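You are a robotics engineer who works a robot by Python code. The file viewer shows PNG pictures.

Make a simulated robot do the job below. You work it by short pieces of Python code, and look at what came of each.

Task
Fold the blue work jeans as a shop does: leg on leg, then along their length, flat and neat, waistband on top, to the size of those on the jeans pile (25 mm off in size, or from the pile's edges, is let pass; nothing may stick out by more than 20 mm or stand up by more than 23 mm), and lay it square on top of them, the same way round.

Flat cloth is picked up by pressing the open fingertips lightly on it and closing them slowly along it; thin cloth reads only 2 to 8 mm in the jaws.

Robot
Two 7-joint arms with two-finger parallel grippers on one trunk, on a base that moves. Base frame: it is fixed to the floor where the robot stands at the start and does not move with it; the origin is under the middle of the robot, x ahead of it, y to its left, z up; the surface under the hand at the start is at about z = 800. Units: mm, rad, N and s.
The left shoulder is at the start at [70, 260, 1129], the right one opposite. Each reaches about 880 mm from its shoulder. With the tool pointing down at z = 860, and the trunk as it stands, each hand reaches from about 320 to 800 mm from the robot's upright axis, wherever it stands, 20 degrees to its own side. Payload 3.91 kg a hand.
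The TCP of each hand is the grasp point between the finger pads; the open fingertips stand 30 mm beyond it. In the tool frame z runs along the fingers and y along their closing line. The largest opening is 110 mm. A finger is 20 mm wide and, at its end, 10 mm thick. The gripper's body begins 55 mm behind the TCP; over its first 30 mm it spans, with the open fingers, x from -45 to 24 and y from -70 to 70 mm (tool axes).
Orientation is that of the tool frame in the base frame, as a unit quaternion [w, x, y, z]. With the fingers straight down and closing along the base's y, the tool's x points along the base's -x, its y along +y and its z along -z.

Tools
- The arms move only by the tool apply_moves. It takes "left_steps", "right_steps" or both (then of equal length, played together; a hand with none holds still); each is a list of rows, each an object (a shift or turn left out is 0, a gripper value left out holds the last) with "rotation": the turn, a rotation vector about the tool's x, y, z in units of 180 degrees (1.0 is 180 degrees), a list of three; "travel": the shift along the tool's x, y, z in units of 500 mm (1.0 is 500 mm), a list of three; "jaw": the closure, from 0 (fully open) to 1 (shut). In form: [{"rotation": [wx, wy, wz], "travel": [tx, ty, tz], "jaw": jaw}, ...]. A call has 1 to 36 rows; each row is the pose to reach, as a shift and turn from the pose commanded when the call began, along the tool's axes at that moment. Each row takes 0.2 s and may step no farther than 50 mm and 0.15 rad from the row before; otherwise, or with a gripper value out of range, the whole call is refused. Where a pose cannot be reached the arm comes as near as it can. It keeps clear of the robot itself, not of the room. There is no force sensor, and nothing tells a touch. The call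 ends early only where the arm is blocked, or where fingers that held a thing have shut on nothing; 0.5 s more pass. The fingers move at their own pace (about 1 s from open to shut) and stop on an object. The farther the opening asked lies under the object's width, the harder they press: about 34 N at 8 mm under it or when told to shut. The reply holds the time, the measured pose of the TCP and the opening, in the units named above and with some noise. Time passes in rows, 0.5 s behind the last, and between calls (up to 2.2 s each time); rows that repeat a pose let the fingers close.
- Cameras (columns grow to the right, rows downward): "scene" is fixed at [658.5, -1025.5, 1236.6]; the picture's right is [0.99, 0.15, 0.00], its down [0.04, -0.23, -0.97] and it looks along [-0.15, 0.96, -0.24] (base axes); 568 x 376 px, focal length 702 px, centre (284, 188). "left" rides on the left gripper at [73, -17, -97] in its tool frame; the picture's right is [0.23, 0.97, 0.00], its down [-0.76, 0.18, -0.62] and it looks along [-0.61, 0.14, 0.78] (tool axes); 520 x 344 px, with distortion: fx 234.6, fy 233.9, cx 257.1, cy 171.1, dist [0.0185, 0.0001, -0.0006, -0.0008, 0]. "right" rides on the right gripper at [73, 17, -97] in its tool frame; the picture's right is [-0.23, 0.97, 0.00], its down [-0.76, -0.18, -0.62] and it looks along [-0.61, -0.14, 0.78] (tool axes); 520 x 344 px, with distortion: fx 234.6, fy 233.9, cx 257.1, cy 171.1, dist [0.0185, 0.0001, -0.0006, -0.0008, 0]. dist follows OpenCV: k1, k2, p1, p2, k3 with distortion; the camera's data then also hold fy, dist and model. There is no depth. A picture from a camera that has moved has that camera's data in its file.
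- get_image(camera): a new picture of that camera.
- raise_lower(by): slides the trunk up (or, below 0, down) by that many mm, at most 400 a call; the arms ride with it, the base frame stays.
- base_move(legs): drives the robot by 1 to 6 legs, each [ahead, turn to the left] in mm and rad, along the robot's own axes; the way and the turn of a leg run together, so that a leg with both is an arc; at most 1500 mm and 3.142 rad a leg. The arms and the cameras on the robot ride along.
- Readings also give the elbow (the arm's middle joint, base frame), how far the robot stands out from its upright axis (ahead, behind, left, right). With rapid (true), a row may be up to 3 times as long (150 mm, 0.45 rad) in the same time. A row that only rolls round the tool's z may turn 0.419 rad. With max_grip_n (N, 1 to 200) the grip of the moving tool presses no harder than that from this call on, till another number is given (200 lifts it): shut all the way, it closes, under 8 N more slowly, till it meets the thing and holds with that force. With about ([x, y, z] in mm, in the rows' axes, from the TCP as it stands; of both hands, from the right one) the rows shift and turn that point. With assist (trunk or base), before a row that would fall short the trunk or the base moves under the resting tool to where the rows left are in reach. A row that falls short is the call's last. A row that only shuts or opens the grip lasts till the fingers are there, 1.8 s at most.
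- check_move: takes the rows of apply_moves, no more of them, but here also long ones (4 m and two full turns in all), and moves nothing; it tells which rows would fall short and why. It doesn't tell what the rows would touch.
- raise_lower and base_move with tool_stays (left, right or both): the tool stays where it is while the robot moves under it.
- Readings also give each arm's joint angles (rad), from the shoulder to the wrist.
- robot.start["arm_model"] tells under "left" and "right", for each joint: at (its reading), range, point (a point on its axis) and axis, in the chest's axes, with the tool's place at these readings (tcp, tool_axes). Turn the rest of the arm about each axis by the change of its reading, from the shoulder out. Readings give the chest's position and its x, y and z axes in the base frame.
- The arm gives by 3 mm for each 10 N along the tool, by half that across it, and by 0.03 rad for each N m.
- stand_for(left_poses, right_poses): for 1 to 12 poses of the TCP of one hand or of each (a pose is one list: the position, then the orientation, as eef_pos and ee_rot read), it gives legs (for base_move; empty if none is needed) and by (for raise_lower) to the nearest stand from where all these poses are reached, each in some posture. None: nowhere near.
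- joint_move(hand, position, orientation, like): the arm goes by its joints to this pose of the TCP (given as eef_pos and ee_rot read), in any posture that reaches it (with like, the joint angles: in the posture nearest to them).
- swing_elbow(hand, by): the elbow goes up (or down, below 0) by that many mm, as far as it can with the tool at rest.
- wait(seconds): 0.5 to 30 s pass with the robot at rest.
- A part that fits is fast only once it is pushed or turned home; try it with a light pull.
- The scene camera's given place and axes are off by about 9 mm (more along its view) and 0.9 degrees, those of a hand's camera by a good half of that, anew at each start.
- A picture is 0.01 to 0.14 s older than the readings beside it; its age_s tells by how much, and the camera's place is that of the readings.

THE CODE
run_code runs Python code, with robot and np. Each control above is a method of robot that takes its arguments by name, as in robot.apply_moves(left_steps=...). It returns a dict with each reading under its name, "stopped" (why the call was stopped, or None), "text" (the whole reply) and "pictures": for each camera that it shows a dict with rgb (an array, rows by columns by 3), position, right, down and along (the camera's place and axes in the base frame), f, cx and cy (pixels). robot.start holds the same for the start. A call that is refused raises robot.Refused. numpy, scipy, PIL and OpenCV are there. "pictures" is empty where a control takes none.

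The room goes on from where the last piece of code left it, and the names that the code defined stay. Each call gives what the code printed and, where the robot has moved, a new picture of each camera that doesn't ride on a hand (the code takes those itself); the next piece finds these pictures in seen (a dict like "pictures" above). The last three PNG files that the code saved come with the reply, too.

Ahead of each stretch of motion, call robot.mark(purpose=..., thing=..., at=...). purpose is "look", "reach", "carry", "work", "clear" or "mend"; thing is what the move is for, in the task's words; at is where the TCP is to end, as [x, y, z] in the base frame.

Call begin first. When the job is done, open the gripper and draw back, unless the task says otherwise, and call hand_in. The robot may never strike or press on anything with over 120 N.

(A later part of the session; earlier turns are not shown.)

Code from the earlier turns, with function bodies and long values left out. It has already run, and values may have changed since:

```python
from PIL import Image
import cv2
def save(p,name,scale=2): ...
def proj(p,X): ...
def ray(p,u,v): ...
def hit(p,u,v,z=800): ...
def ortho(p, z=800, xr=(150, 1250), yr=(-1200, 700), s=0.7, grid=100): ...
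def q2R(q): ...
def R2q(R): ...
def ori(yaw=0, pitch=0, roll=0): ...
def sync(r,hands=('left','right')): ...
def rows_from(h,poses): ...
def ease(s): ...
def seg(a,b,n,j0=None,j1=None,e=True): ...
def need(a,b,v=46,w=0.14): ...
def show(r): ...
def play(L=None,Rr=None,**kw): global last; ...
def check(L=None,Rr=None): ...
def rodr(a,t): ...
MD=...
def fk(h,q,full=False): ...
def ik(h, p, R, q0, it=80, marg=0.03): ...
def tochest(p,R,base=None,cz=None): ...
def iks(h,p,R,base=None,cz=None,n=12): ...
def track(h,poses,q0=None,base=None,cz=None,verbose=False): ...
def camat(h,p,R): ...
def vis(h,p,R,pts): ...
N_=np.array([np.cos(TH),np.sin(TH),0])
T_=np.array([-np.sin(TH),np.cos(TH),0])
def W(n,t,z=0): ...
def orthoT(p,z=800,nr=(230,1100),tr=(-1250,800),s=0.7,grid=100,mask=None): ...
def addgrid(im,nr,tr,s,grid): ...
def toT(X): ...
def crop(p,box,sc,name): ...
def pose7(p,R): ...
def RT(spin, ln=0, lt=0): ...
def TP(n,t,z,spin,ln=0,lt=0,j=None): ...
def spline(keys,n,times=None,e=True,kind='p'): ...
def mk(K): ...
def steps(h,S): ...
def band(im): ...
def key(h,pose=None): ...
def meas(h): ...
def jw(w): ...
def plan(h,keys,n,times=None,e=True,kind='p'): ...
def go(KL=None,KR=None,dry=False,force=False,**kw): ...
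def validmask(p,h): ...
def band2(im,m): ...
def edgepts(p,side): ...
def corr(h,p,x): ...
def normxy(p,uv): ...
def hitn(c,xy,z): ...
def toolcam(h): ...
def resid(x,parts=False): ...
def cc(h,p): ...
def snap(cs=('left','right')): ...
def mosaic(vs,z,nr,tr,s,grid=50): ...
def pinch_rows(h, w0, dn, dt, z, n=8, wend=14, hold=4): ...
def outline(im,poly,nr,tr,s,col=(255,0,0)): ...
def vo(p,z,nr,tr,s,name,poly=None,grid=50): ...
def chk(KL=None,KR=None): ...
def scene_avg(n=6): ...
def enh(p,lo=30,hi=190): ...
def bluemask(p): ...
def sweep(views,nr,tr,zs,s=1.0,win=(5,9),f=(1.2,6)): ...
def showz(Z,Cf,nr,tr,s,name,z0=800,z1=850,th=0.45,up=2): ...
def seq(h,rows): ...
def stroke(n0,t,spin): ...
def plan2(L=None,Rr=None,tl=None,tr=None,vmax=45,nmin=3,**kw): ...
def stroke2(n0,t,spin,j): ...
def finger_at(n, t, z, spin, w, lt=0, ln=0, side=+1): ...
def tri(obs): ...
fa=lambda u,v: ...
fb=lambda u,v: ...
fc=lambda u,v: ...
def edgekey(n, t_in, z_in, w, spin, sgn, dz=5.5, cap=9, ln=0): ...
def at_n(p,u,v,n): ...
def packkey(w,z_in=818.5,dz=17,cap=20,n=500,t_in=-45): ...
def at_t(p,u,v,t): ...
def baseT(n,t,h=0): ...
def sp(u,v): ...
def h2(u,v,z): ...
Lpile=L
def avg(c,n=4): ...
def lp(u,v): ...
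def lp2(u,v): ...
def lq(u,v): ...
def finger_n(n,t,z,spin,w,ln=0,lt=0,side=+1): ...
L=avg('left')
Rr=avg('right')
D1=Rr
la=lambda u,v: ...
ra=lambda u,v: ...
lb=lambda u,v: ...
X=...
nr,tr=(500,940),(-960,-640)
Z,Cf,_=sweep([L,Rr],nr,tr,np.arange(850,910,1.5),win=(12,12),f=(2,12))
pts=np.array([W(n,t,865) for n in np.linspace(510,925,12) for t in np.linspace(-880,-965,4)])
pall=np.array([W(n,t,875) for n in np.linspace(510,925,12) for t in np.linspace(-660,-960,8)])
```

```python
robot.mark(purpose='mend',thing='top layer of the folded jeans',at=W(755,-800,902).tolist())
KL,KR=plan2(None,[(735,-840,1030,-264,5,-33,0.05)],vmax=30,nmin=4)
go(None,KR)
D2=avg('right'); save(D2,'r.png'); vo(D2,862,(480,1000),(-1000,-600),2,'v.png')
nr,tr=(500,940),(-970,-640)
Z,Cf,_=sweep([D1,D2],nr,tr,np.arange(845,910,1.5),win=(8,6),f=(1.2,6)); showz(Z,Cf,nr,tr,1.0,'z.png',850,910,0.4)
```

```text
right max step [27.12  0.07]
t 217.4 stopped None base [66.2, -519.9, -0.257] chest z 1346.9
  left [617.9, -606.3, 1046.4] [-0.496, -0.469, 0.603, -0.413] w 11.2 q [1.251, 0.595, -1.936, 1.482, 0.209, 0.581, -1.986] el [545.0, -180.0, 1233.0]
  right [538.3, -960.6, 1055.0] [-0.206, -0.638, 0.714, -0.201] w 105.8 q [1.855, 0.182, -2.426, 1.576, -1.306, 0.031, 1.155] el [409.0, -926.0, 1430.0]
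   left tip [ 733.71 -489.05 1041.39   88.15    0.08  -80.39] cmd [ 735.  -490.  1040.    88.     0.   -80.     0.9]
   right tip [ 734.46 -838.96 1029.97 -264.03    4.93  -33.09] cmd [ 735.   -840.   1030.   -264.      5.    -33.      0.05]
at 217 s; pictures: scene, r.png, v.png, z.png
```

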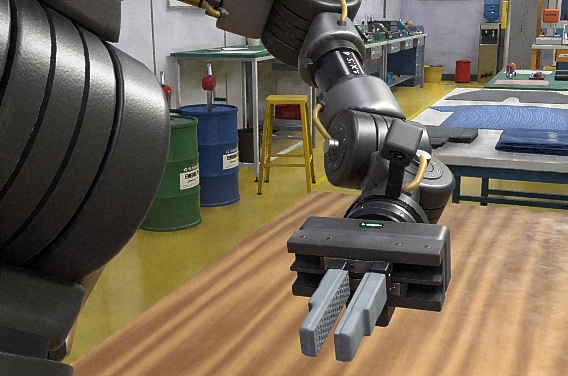

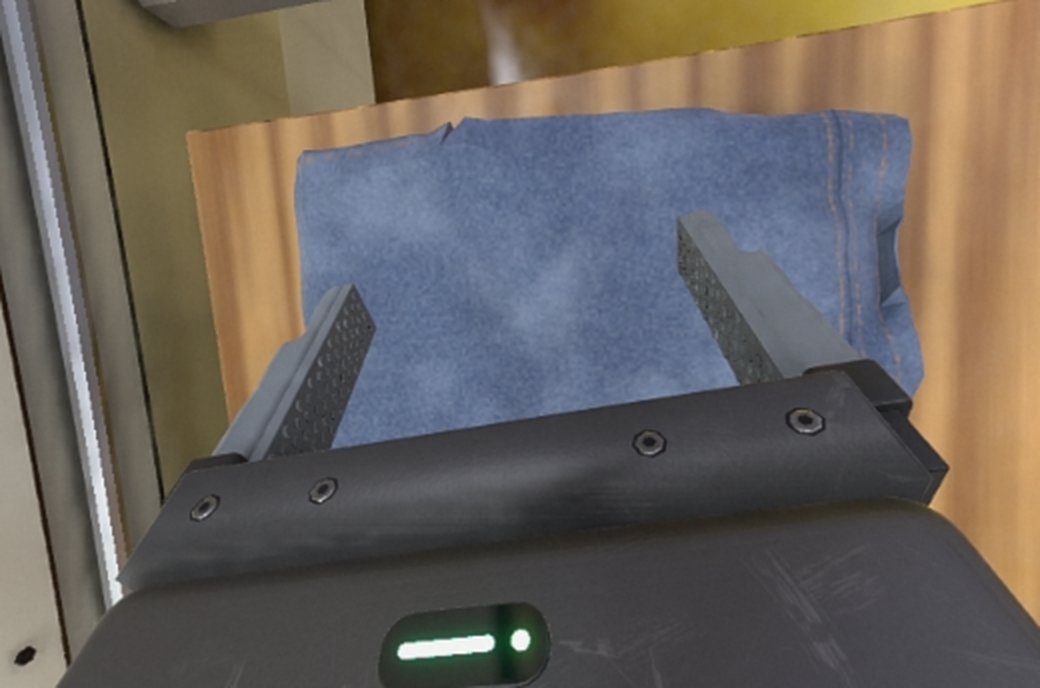

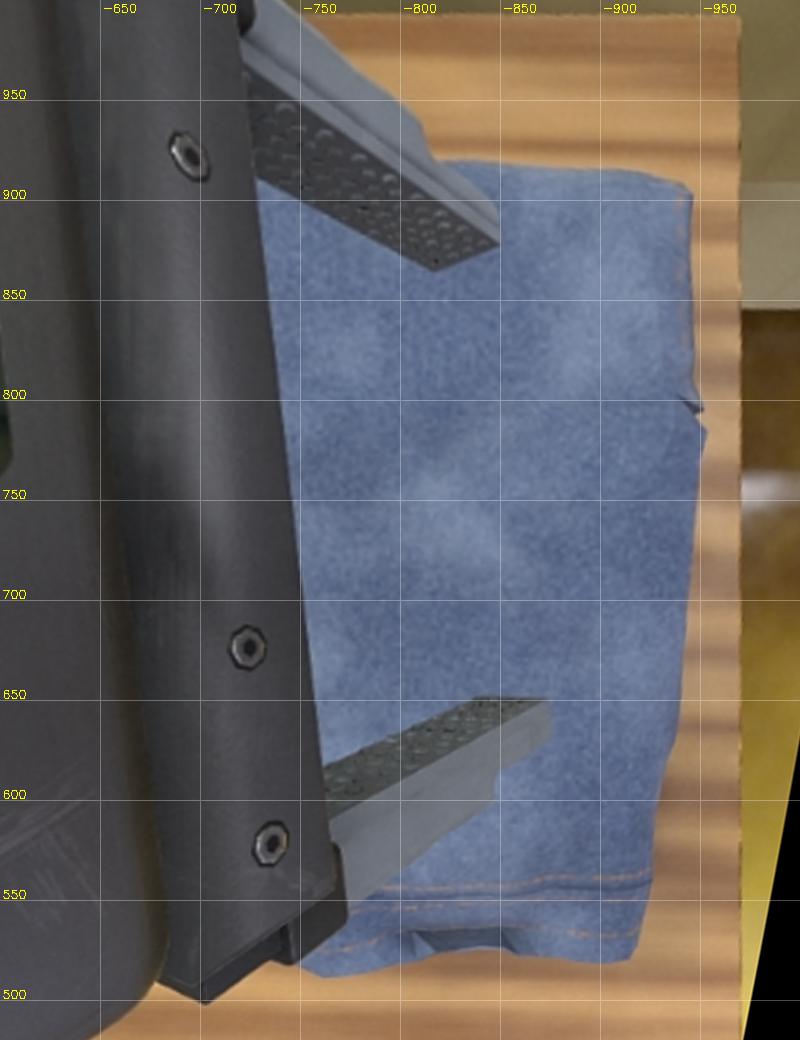

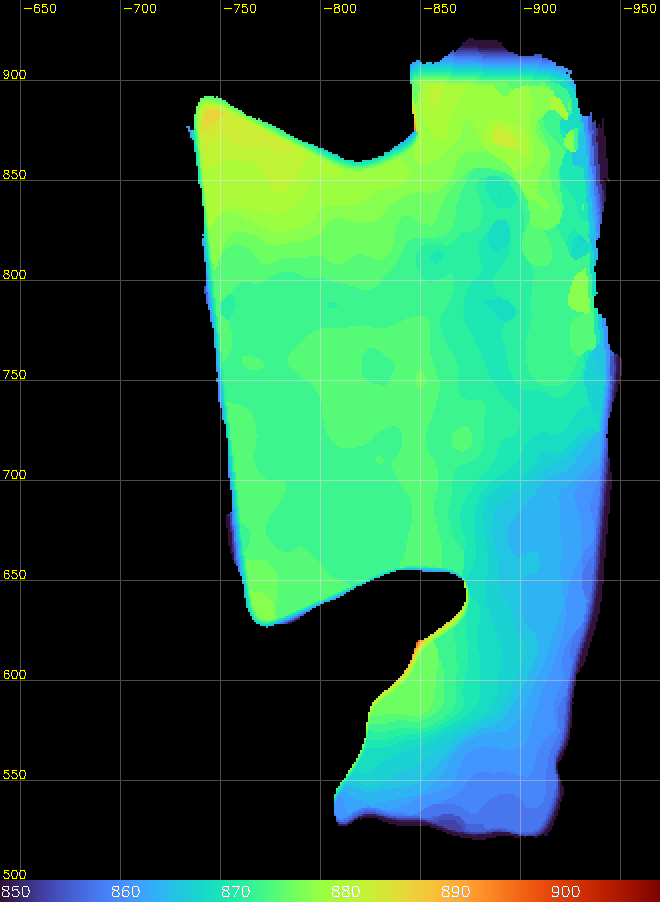

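```python
c1=camat('left',*TP(629.47,340.3,1159.85,89.89,-0.26,-99.12)[:2]); c2=camat('left',*TP(686.62,-182.42,1279.85,88.15,-3.44,-98.86)[:2]); c3=Lpile
for nm,obs in dict(far=[(c1,467,75),(c2,462,140),(c3,518,40)],near=[(c1,505,80),(c2,514,110),(c3,598,40)]).items():
    print(nm,[[np.round(at_t(c,u/2,v/2,t)[[0,2]]).tolist() for c,u,v in obs] for t in (-1050,-1150,-1250,-1400)])
KL,KR=plan2(None,[(765,-808,925,-269,1,-6,0.08),(768,-802,882,-270,0,0,0.09)],tr=[0,.65,1],vmax=35)
KR+= [np.array([768,-802,z,-270,0,0,0.09]) for z in (874,870.5)]
go(None,KR)
```

```text
far [[[715.0, 1189.0], [711.0, 1202.0], [729.0, 941.0]], [[719.0, 1187.0], [711.0, 1189.0], [726.0, 913.0]], [[724.0, 1186.0], [711.0, 1177.0], [722.0, 885.0]], [[730.0, 1184.0], [712.0, 1157.0], [717.0, 843.0]]]
near [[[608.0, 1201.0], [623.0, 1276.0], [633.0, 960.0]], [[606.0, 1200.0], [614.0, 1271.0], [615.0, 935.0]], [[603.0, 1200.0], [606.0, 1265.0], [597.0, 910.0]], [[599.0, 1199.0], [593.0, 1257.0], [570.0, 873.0]]]
right max step [28.92  0.13]
t 219.4 stopped None base [66.2, -519.9, -0.257] chest z 1347.6
  left [617.7, -606.6, 1046.5] [-0.495, -0.469, 0.603, -0.414] w 11.2 q [1.25, 0.593, -1.936, 1.48, 0.209, 0.583, -1.986] el [545.0, -180.0, 1233.0]
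  right [577.8, -947.3, 901.3] [0.003, -0.629, 0.778, -0.001] w 99.5 q [1.484, 0.38, -2.199, 1.127, -0.923, 0.188, 0.792] el [382.0, -990.0, 1298.0]
   left tip [ 733.64 -489.39 1041.49   88.15    0.26  -80.38] cmd [ 735.  -490.  1040.    88.     0.   -80.     0.9]
   right tip [ 767.9  -801.02  871.3  -269.69    0.3     0.2 ] cmd [ 768.   -802.    870.5  -270.     -0.      0.      0.09]
at 219 s; pictures: scene
```

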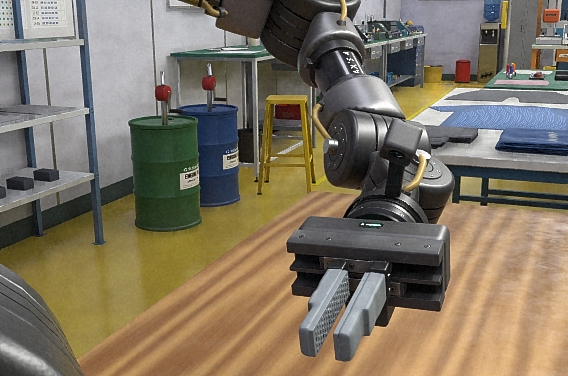

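```python
La=avg('left')
KR=seq('right',[(769,-802,868.7),(774,-801.5),(780,-801),(786,-800),(791,-799.5),(794,-799)])
go(None,KR)
L=avg('left'); Rr=avg('right')
a=np.vstack([np.asarray(La['rgb'])[40:180,105:370],np.asarray(L['rgb'])[40:180,105:370]]); Image.fromarray(a).resize((1060,1120),Image.BICUBIC).save('l.png'); save(Rr,'r.png')
```

```text
right max step [6.08 0.  ]
t 221.0 stopped None base [66.2, -519.9, -0.257] chest z 1347.7
  left [617.6, -606.5, 1046.5] [-0.496, -0.469, 0.603, -0.413] w 11.2 q [1.25, 0.593, -1.936, 1.48, 0.209, 0.583, -1.986] el [545.0, -180.0, 1233.0]
  right [603.1, -950.0, 899.3] [0.001, -0.629, 0.778, 0.0] w 99.7 q [1.443, 0.305, -2.176, 0.927, -0.962, 0.265, 0.698] el [394.0, -965.0, 1284.0]
   left tip [ 733.46 -489.31 1041.49   88.15    0.08  -80.39] cmd [ 735.  -490.  1040.    88.     0.   -80.     0.9]
   right tip [ 793.07 -798.28  869.3  -269.69    0.07    0.09] cmd [ 794.   -799.    868.7  -270.     -0.      0.      0.09]
at 221 s; pictures: scene, l.png, r.png
```

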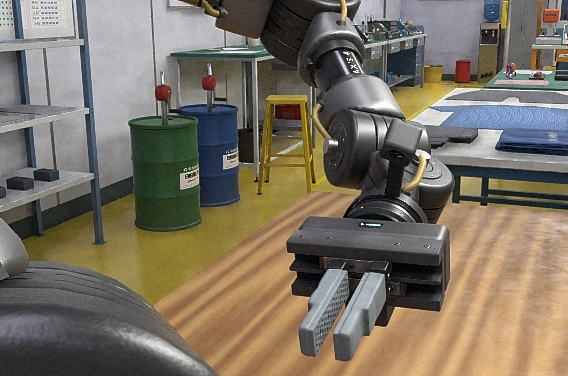

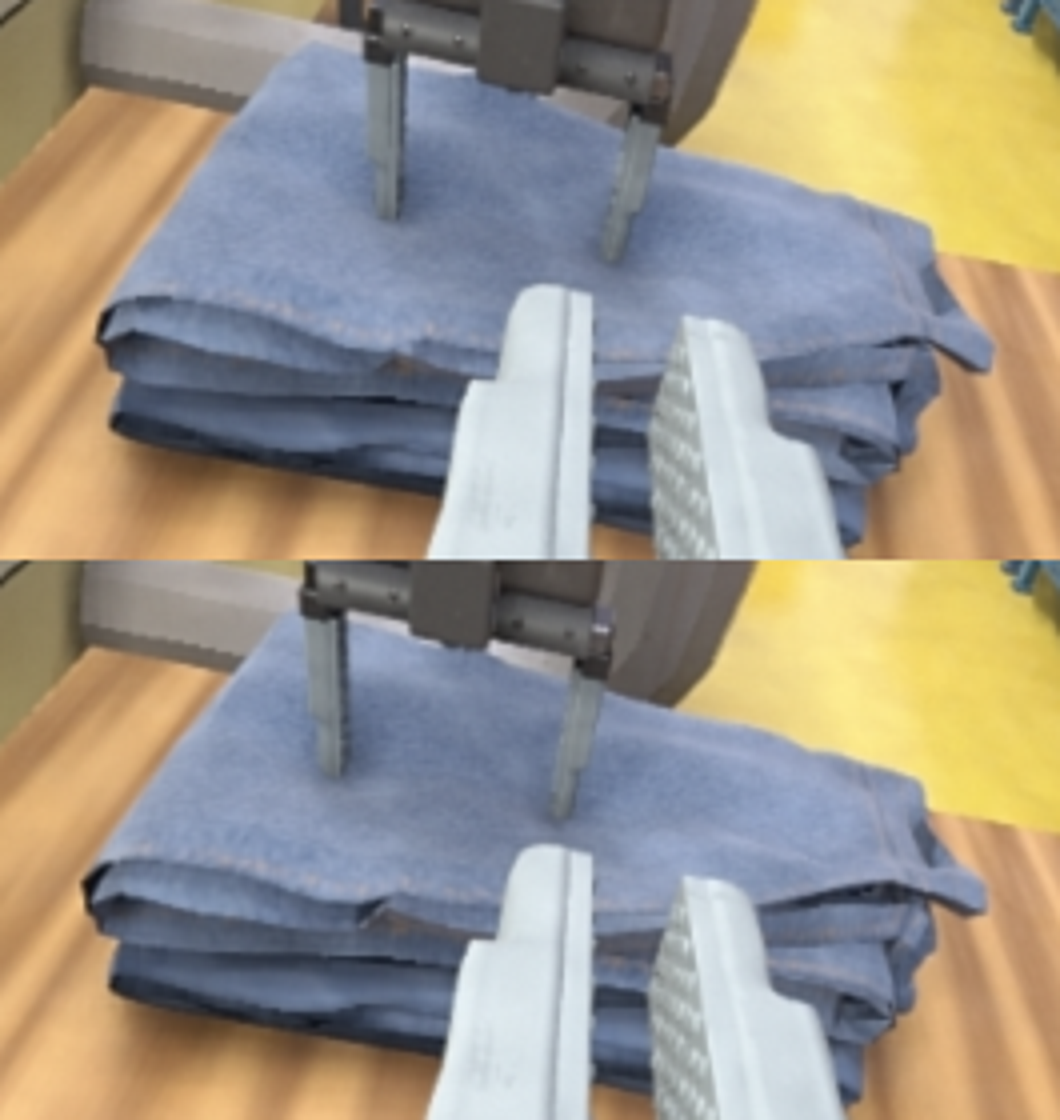

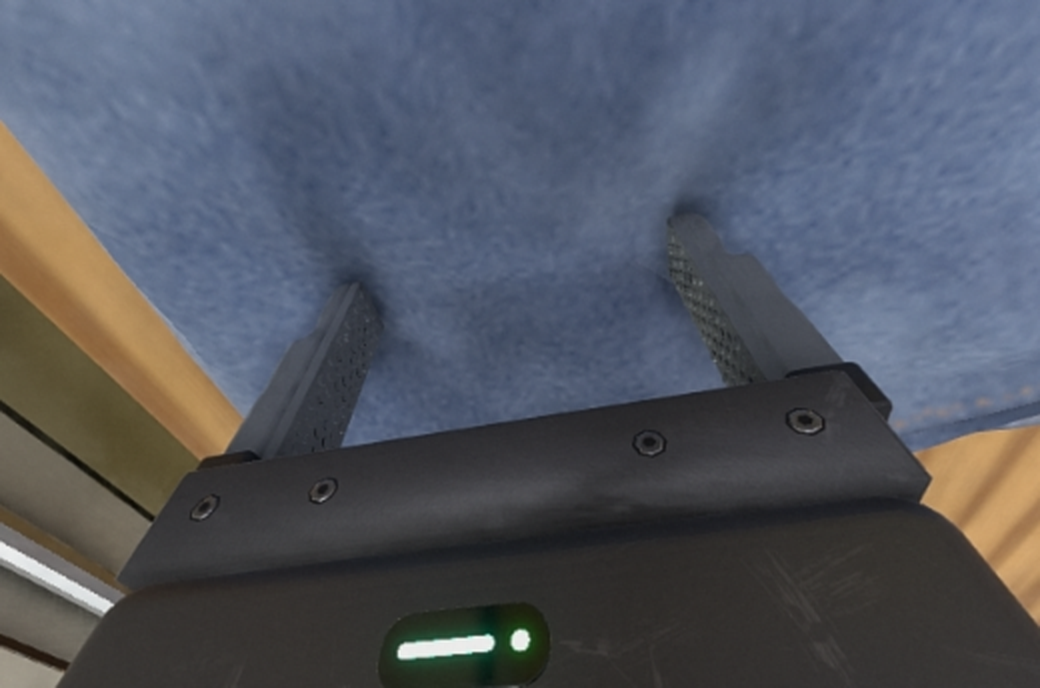

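```python
def flow(p1,p2,z,cs,half=22,sr=35,s=1.0):
    out=[]
    for n,t in cs:
        a=orthoT(p1,z,(n-half,n+half),(t-half,t+half),s,0,np.ones((344,520),np.uint8))[0].astype(np.float32); b=orthoT(p2,z,(n-half-sr,n+half+sr),(t-half-sr,t+half+sr),s,0,np.ones((344,520),np.uint8))[0].astype(np.float32)
        hp=lambda x:(cv2.GaussianBlur(x.mean(2),(0,0),1.5)-cv2.GaussianBlur(x.mean(2),(0,0),9))
        r=cv2.matchTemplate(hp(b),hp(a),cv2.TM_CCOEFF_NORMED); i,j=np.unravel_index(r.argmax(),r.shape)
        out.append(((n,t),sr-i/s,sr-j/s,round(float(r.max()),2)))
    return out
for o in flow(La,L,877,[(860,-730),(810,-730),(640,-780),(620,-830),(570,-830),(660,-850)]): print(o)
a=np.hstack([np.asarray(La['rgb'])[70:170,280:365],np.asarray(L['rgb'])[70:170,280:365]]); Image.fromarray(a).resize((1360,800),Image.BICUBIC).save('l.png')
```

```text
((860, -730), np.float64(10.0), np.float64(1.0), 0.77)
((810, -730), np.float64(10.0), np.float64(-1.0), 0.76)
((640, -780), np.float64(-21.0), np.float64(5.0), 0.56)
((620, -830), np.float64(10.0), np.float64(4.0), 0.72)
((570, -830), np.float64(-3.0), np.float64(33.0), 0.39)
((660, -850), np.float64(-4.0), np.float64(-4.0), 0.51)
at 221 s; pictures: l.png
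```

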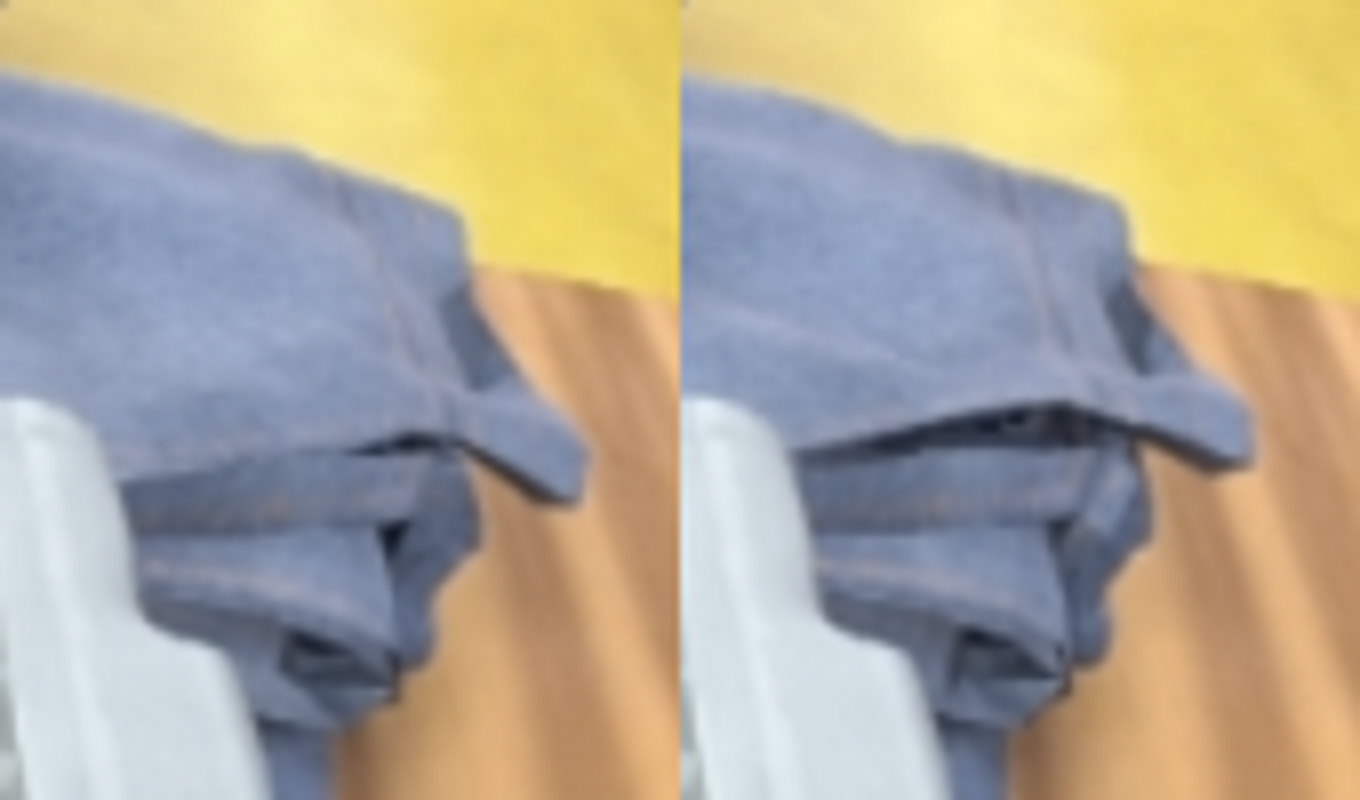

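```python
Lb=L
KR=seq('right',[(794,-799,866),(798,-798.5,865.5),(803,-798,865.2),(808,-797.5,865),(812,-797,865)])
go(None,KR)
L=avg('left'); Rr=avg('right')
for o in flow(Lb,L,877,[(870,-730),(820,-730),(630,-830),(620,-780)]): print(o)
a=np.vstack([np.asarray(Lb['rgb'])[40:180,105:370],np.asarray(L['rgb'])[40:180,105:370]]); Image.fromarray(a).resize((1060,1120),Image.BICUBIC).save('l.png')
a=np.hstack([np.asarray(La['rgb'])[70:170,280:365],np.asarray(L['rgb'])[70:170,280:365]]); Image.fromarray(a).resize((1360,800),Image.BICUBIC).save('l2.png')
```

```text
right max step [5.03 0.  ]
t 222.4 stopped None base [66.2, -519.9, -0.257] chest z 1347.8
  left [617.5, -606.4, 1046.6] [-0.495, -0.469, 0.603, -0.414] w 11.2 q [1.25, 0.593, -1.936, 1.48, 0.209, 0.583, -1.986] el [545.0, -180.0, 1233.0]
  right [621.3, -951.9, 896.7] [0.001, -0.629, 0.778, 0.0] w 99.7 q [1.417, 0.229, -2.217, 0.754, -0.96, 0.361, 0.644] el [405.0, -939.0, 1272.0]
   left tip [ 733.41 -489.23 1041.59   88.15    0.26  -80.38] cmd [ 735.  -490.  1040.    88.     0.   -80.     0.9]
   right tip [ 811.25 -796.23  866.7  -269.69    0.07    0.09] cmd [ 812.   -797.    865.   -270.     -0.      0.      0.09]
((870, -730), np.float64(-20.0), np.float64(34.0), 0.59)
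((820, -730), np.float64(3.0), np.float64(0.0), 0.77)
((630, -830), np.float64(3.0), np.float64(1.0), 0.81)
((620, -780), np.float64(3.0), np.float64(0.0), 0.78)
at 223 s; pictures: scene, l.png, l2.png
```

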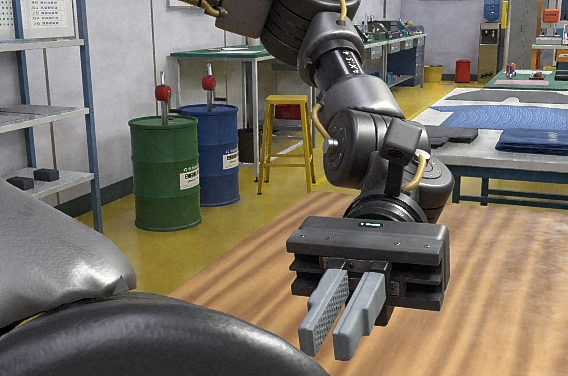

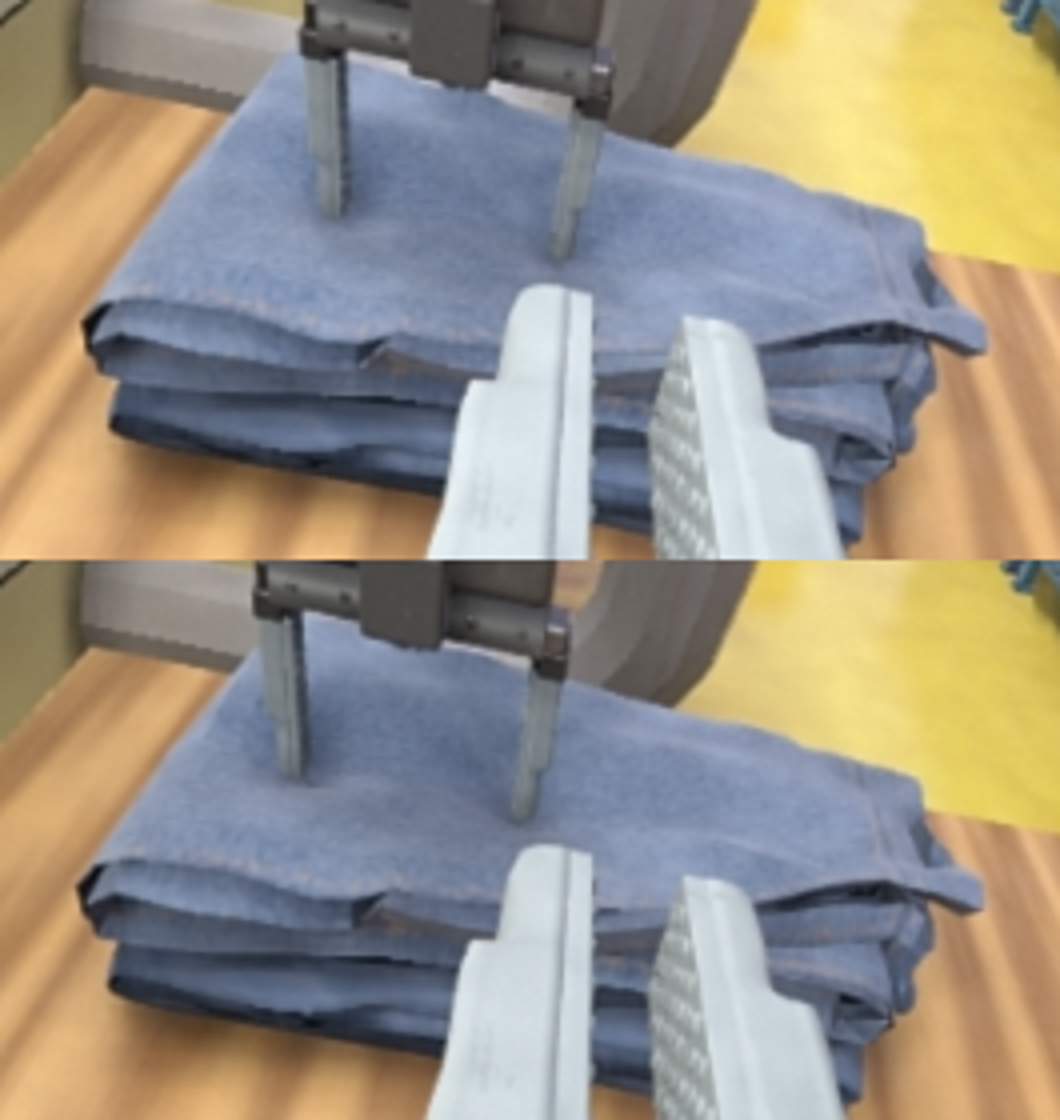

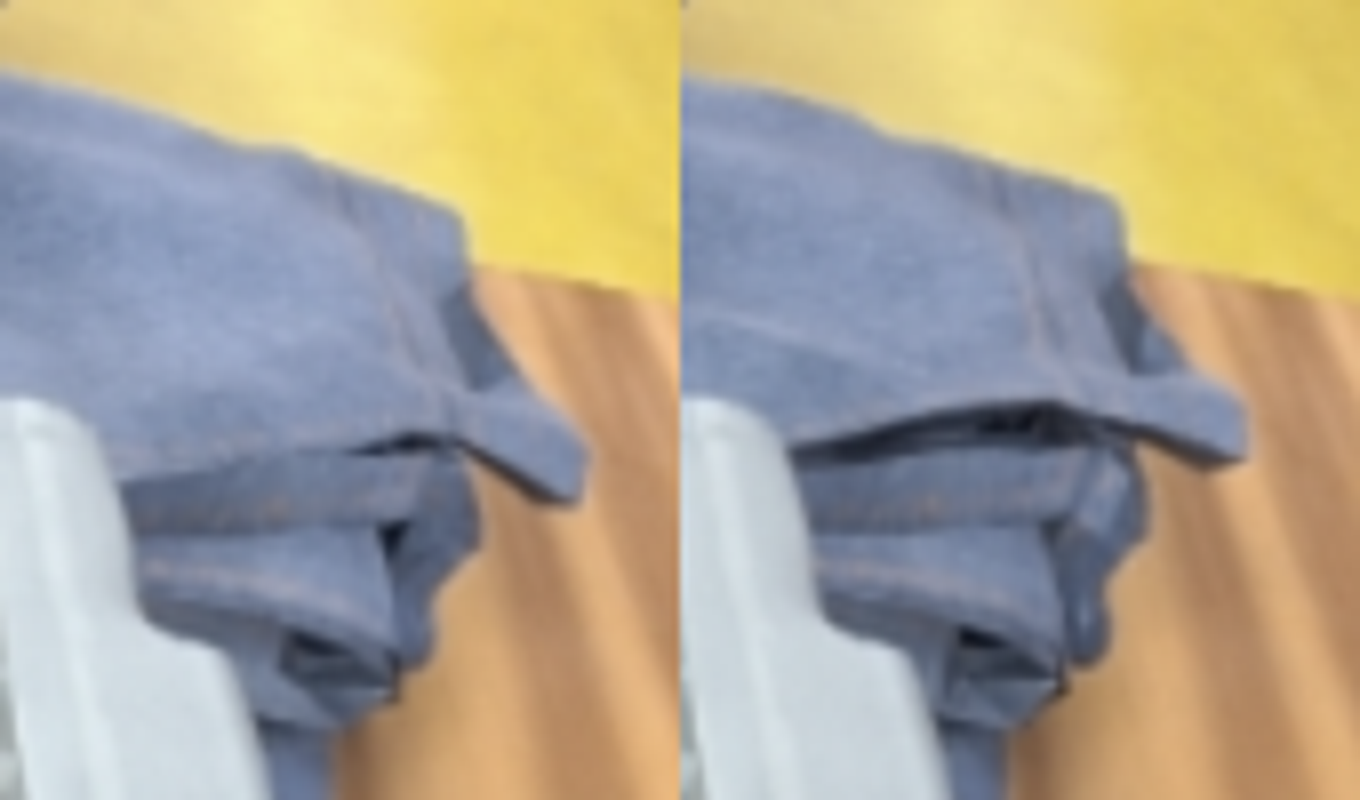

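```python
Lc=L
KR=[finger_n(n,t,z,-270,100,ln,side=-1) for n,t,z,ln in ((757,-797,863.5,3),(758,-797,861,6),(762,-797,860.5,7),(767,-796.5,860.5,7),(772,-796,860.5,7),(776,-796,860.5,7))]
go(None,KR)
L=avg('left'); Rr=avg('right')
for o in flow(Lc,L,877,[(870,-730),(820,-730),(630,-830),(620,-780)],sr=25): print(o)
a=np.vstack([np.asarray(Lc['rgb'])[40:180,105:370],np.asarray(L['rgb'])[40:180,105:370]]); Image.fromarray(a).resize((1060,1120),Image.BICUBIC).save('l.png')
a=np.hstack([np.asarray(La['rgb'])[70:170,280:365],np.asarray(L['rgb'])[70:170,280:365]]); Image.fromarray(a).resize((1360,800),Image.BICUBIC).save('l2.png')
```

```text
right max step [5.03 0.05]
t 224.2 stopped None base [66.2, -519.9, -0.257] chest z 1347.8
  left [617.6, -606.4, 1046.5] [-0.495, -0.469, 0.603, -0.414] w 11.2 q [1.25, 0.593, -1.936, 1.48, 0.209, 0.583, -1.986] el [545.0, -180.0, 1233.0]
  right [636.1, -953.5, 898.8] [0.037, -0.625, 0.779, -0.046] w 99.9 q [1.424, 0.288, -2.154, 0.866, -0.89, 0.197, 0.684] el [396.0, -958.0, 1277.0]
   left tip [ 733.5  -489.21 1041.49   88.15    0.26  -80.38] cmd [ 735.  -490.  1040.    88.     0.   -80.     0.9]
   right tip [ 829.55 -794.67  869.01 -270.12    6.77   -0.01] cmd [ 830.59 -796.    867.2  -270.      7.      0.      0.09]
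((870, -730), np.float64(-1.0), np.float64(1.0), 0.79)
((820, -730), np.float64(-1.0), np.float64(0.0), 0.78)
((630, -830), np.float64(2.0), np.float64(3.0), 0.8)
((620, -780), np.float64(2.0), np.float64(-3.0), 0.88)
at 225 s; pictures: scene, l.png, l2.png
```

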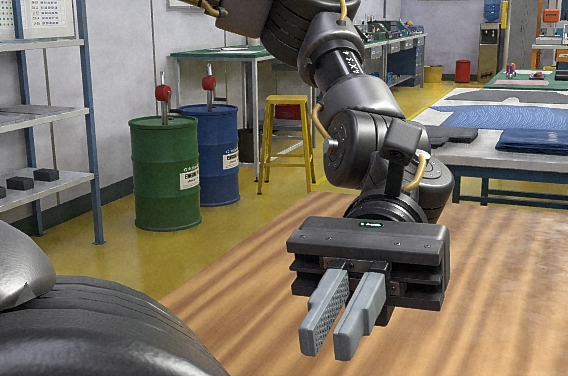

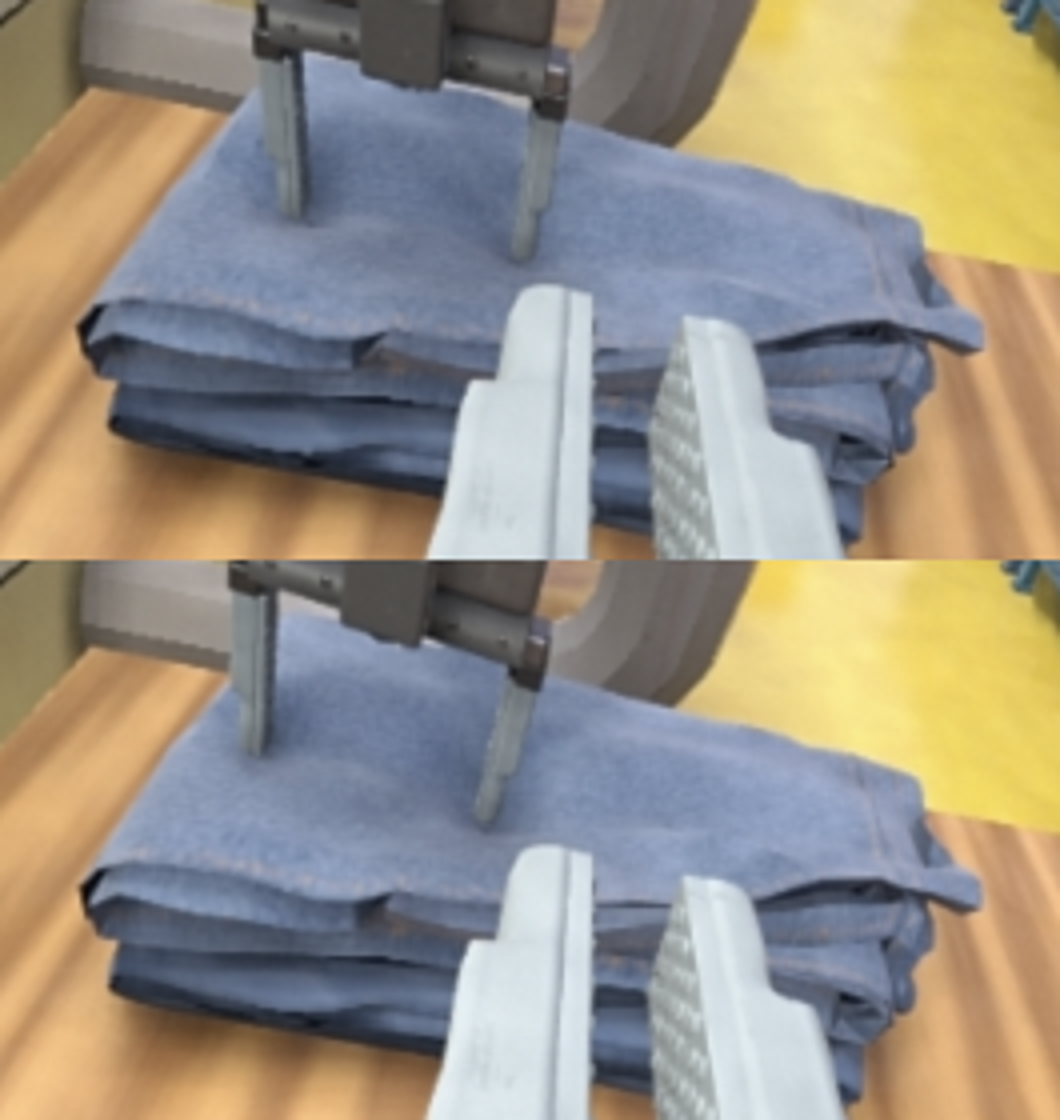

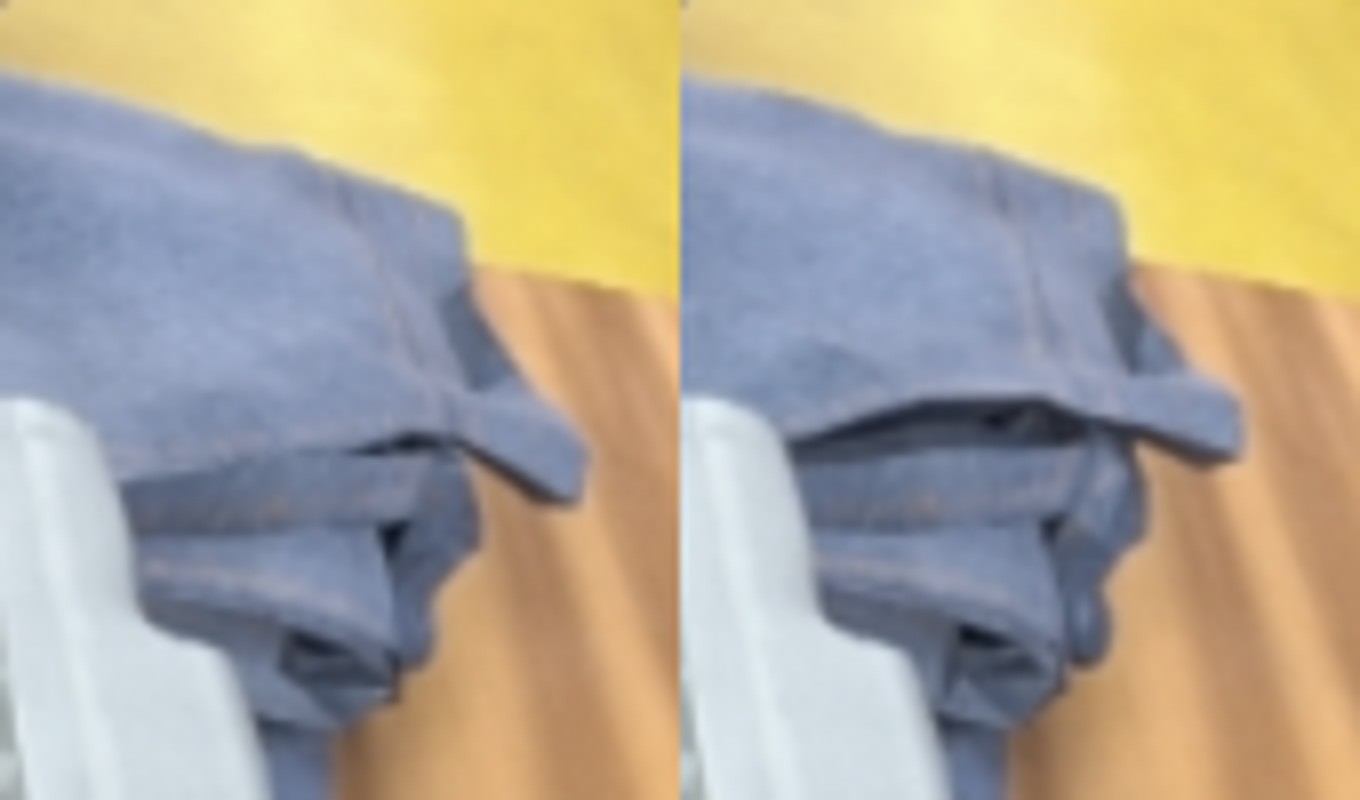

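```python
print(MD['right']['rg'])
k0=np.array(key('right'))
for ln in (45,55,65):
  for spin,lt in ((-270,0),(-270,10),(-255,0)):
    for dz,db in ((0,0),(-120,0),(0,-80),(-100,-80)):
        b=baseT(176+db,-493.6,-2.3)
        K=spline([k0,(700,-820,1000,-270,15,0,0),(500,-860,930,spin,ln-10,lt,0),(500,-865,870,spin,ln,lt,0),(555,-860,862,spin,ln,lt,0)],24,e=False)
        q,w=track('right',mk(K),None,b,1347+dz)
        K2=spline([K[-1],(640,-850,1050,-270,45,0,1),(860,-845,1200,-270,25,0,1),(900,-845,1200,-270,20,0,1)],16,e=False)
        q2,w2=track('right',mk(K2),q,b,1347+dz)
        print(ln,spin,lt,dz,db,np.round(q,2),round(w,1),round(w2,1))
```

```text
[[-1.15  2.97]
 [-0.4   2.57]
 [-2.57  2.57]
 [ 0.03  2.51]
 [-1.47  1.47]
 [-2.01  2.01]
 [-3.    3.  ]]
45 -270 0 0 0 [ 0.52  1.12 -1.83  2.15  0.83 -0.86 -0.61] 0.8 0.2
45 -270 0 -120 0 [-0.16  1.24 -0.61  2.48  0.   -1.08 -0.3 ] 99.4 57.5
45 -270 0 0 -80 [ 0.44  1.08 -1.36  2.02  0.25 -0.87 -0.33] 0.2 32.4
45 -270 0 -100 -80 [ 1.34  1.16 -2.23  2.27  0.12 -1.02  0.11] 16.0 70.3
45 -270 10 0 0 [ 0.78  1.18 -2.12  2.11  0.7  -0.64 -0.31] 0.1 0.2
45 -270 10 -120 0 [-0.41  1.26 -0.26  2.44 -0.21 -0.79 -0.09] 73.2 52.9
45 -270 10 0 -80 [ 0.51  1.14 -1.44  1.97  0.18 -0.62 -0.15] 0.2 32.4
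45 -270 10 -100 -80 [ 1.21  1.28 -2.04  2.23  0.08 -0.74  0.11] 0.2 70.3
45 -255 0 0 0 [ 0.52  1.12 -1.83  2.15  0.83 -0.86 -0.87] 0.8 0.2
45 -255 0 -120 0 [-0.16  1.24 -0.61  2.48  0.   -1.08 -0.56] 99.4 57.5
45 -255 0 0 -80 [ 0.45  1.08 -1.38  2.02  0.26 -0.87 -0.58] 0.2 32.4
45 -255 0 -100 -80 [ 1.34  1.16 -2.23  2.27  0.12 -1.02 -0.15] 16.0 70.3
55 -270 0 0 0 [-0.26  0.96 -0.87  2.1   0.69 -0.6  -0.93] 0.2 0.2
55 -270 0 -120 0 [-0.57  0.74 -0.03  2.46 -0.03 -0.9  -0.83] 104.4 60.2
55 -270 0 0 -80 [ 0.5   1.03 -1.66  1.96  0.78 -0.75 -0.58] 0.9 32.4
55 -270 0 -100 -80 [-0.18  0.92 -0.44  2.26  0.1  -0.92 -0.68] 22.5 70.3
55 -270 10 0 0 [ 0.57  1.12 -2.05  2.03  1.02 -0.51 -0.52] 0.2 0.2
55 -270 10 -120 0 [-0.64  0.94 -0.02  2.41 -0.08 -0.67 -0.52] 79.5 56.7
55 -270 10 0 -80 [ 0.62  1.09 -1.8   1.92  0.67 -0.55 -0.33] 0.9 32.4
55 -270 10 -100 -80 [ 1.27  1.16 -2.47  2.21  0.79 -0.71 -0.27] 2.7 72.3
55 -255 0 0 0 [-0.26  0.96 -0.87  2.1   0.69 -0.6  -1.19] 0.2 0.2
55 -255 0 -120 0 [-0.57  0.74 -0.03  2.46 -0.03 -0.9  -1.09] 104.4 60.2
55 -255 0 0 -80 [ 0.51  1.03 -1.68  1.96  0.79 -0.75 -0.84] 0.9 32.4
55 -255 0 -100 -80 [-0.18  0.92 -0.44  2.26  0.1  -0.92 -0.94] 22.5 70.3
65 -270 0 0 0 [-0.18  0.94 -1.1   1.99  0.95 -0.38 -0.97] 0.2 0.2
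65 -270 0 -120 0 [-0.65  0.48  0.09  2.4  -0.03 -0.62 -1.08] 106.1 61.1
65 -270 0 0 -80 [ 0.38  0.96 -1.65  1.86  1.04 -0.56 -0.73] 0.9 32.4
65 -270 0 -100 -80 [-0.37  0.57 -0.1   2.21  0.05 -0.68 -1.04] 24.3 70.3
65 -270 10 0 0 [ 0.4   1.04 -1.96  1.92  1.22 -0.35 -0.61] 0.2 0.2
65 -270 10 -120 0 [-0.69  0.7   0.06  2.35 -0.03 -0.46 -0.79] 78.5 58.7
65 -270 10 0 -80 [ 0.49  1.02 -1.79  1.82  0.95 -0.42 -0.47] 0.9 32.4
65 -270 10 -100 -80 [ 0.29  1.19 -1.35  2.16  0.74 -0.54 -0.6 ] 6.7 70.3
65 -255 0 0 0 [-0.19  0.93 -1.08  1.99  0.94 -0.38 -1.23] 0.2 0.2
65 -255 0 -120 0 [-0.65  0.48  0.09  2.4  -0.03 -0.62 -1.34] 106.1 61.1
65 -255 0 0 -80 [ 0.39  0.96 -1.66  1.86  1.04 -0.56 -0.99] 0.9 32.4
65 -255 0 -100 -80 [-0.37  0.57 -0.1   2.21  0.05 -0.68 -1.3 ] 24.3 70.3
at 225 s; pictures: none, as the robot has not moved
```

```python
robot.mark(purpose='mend',thing='waistband of the folded jeans',at=W(515,-860,880).tolist())
KL,KR=plan2(None,[(815,-798,905,-270,9,0,0.1),(650,-828,965,-270,24,0,0.25),(505,-852,930,-270,45,0,0.45),(472,-858,878,-270,55,0,0.5)],tr=[0,.13,.48,.8,1],vmax=42)
print(len(KR)); go(None,KR)
L=avg('left'); Rr=avg('right'); E1=Rr
save(Rr,'r.png'); crop(L,(105,40,385,190),4,'l.png')
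```

```text
19
right max step [40.98  0.08]
t 229.2 stopped None base [66.2, -519.9, -0.257] chest z 1347.6
  left [617.7, -606.7, 1046.7] [-0.495, -0.469, 0.603, -0.414] w 11.2 q [1.25, 0.593, -1.936, 1.48, 0.209, 0.583, -1.986] el [545.0, -180.0, 1233.0]
  right [252.5, -933.3, 895.3] [0.289, -0.556, 0.691, -0.36] w 57.1 q [-0.082, 1.08, -1.503, 2.217, 1.236, -0.499, -1.072] el [-30.0, -1091.0, 1143.0]
   left tip [ 733.66 -489.48 1041.69   88.15    0.26  -80.38] cmd [ 735.  -490.  1040.    88.     0.   -80.     0.9]
   right tip [ 471.6  -857.32  878.09 -269.96   55.     -0.02] cmd [ 472.  -858.   878.  -270.    55.    -0.     0.5]
at 229 s; pictures: scene, r.png, l.png
```

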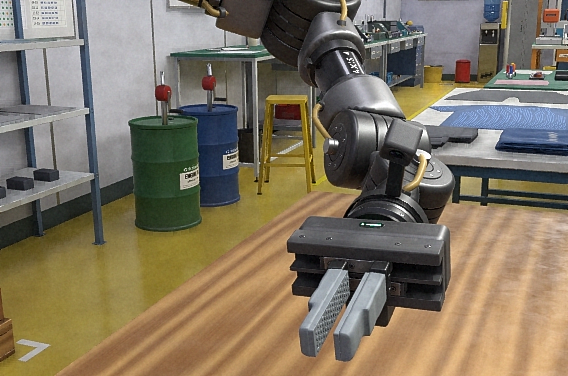

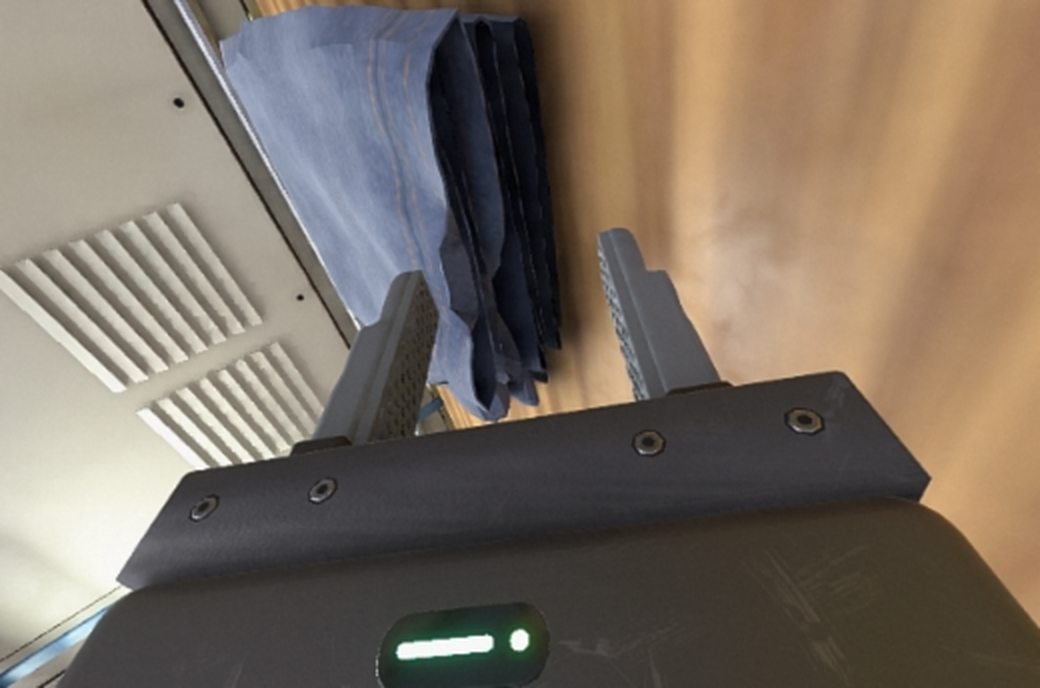

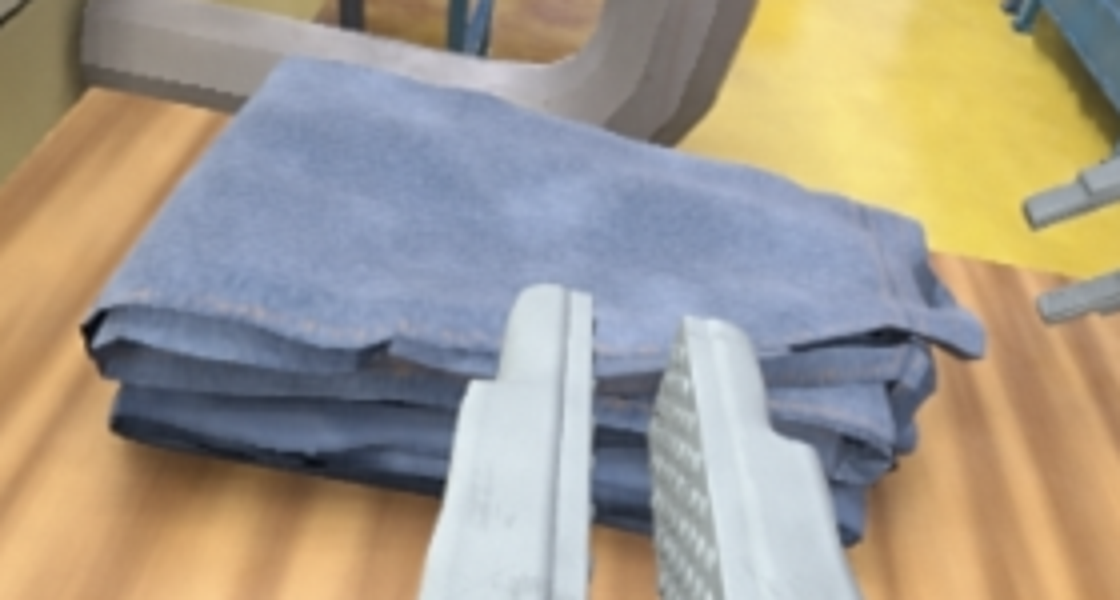

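```python
E1=avg('right',8)
def front(p,n,tr,zr,s,name,gam=0.6):
    H=int((zr[1]-zr[0])*s); Wd=int((tr[1]-tr[0])*s)
    zs=zr[1]-(np.arange(H)+.5)/s; ts=tr[1]-(np.arange(Wd)+.5)/s
    X=n*N_+ts[None,:,None]*T_+zs[:,None,None]*np.array([0,0,1.])
    uv,zz=proj(p,X); uv=np.clip(uv,-1000,2000).astype(np.float32)
    im=cv2.remap(np.asarray(p['rgb']).astype(np.uint8),uv[...,0],uv[...,1],cv2.INTER_CUBIC)
    im=np.clip((im/200.)**gam*255,0,255).astype(np.uint8).copy()
    for z in range(int(zr[0]//10*10)+10,zr[1],10):
        y=int((zr[1]-z)*s); cv2.line(im,(0,y),(14,y),(255,255,0),1); cv2.putText(im,str(z),(16,y+4),0,0.45,(255,255,0),1)
    for t in range(int(tr[0]//20*20)+20,tr[1],20):
        x=int((tr[1]-t)*s); cv2.line(im,(x,0),(x,12),(255,255,0),1); cv2.putText(im,str(t),(x-18,26),0,0.4,(255,255,0),1)
    if name: Image.fromarray(im).save(name)
    return im
front(E1,540,(-960,-690),(790,930),5,'f.png'); print(toT(E1['position']))
im=np.asarray(E1['rgb'])[0:215,170:295].astype(float); im=np.clip((im/200)**0.6*255,0,255).astype(np.uint8)
Image.fromarray(im).resize((875,1505),Image.BICUBIC).rotate(-90,expand=True).save('r.png')
```

```text
[ 349.99 -933.88  940.55]
at 229 s; pictures: f.png, r.png
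```

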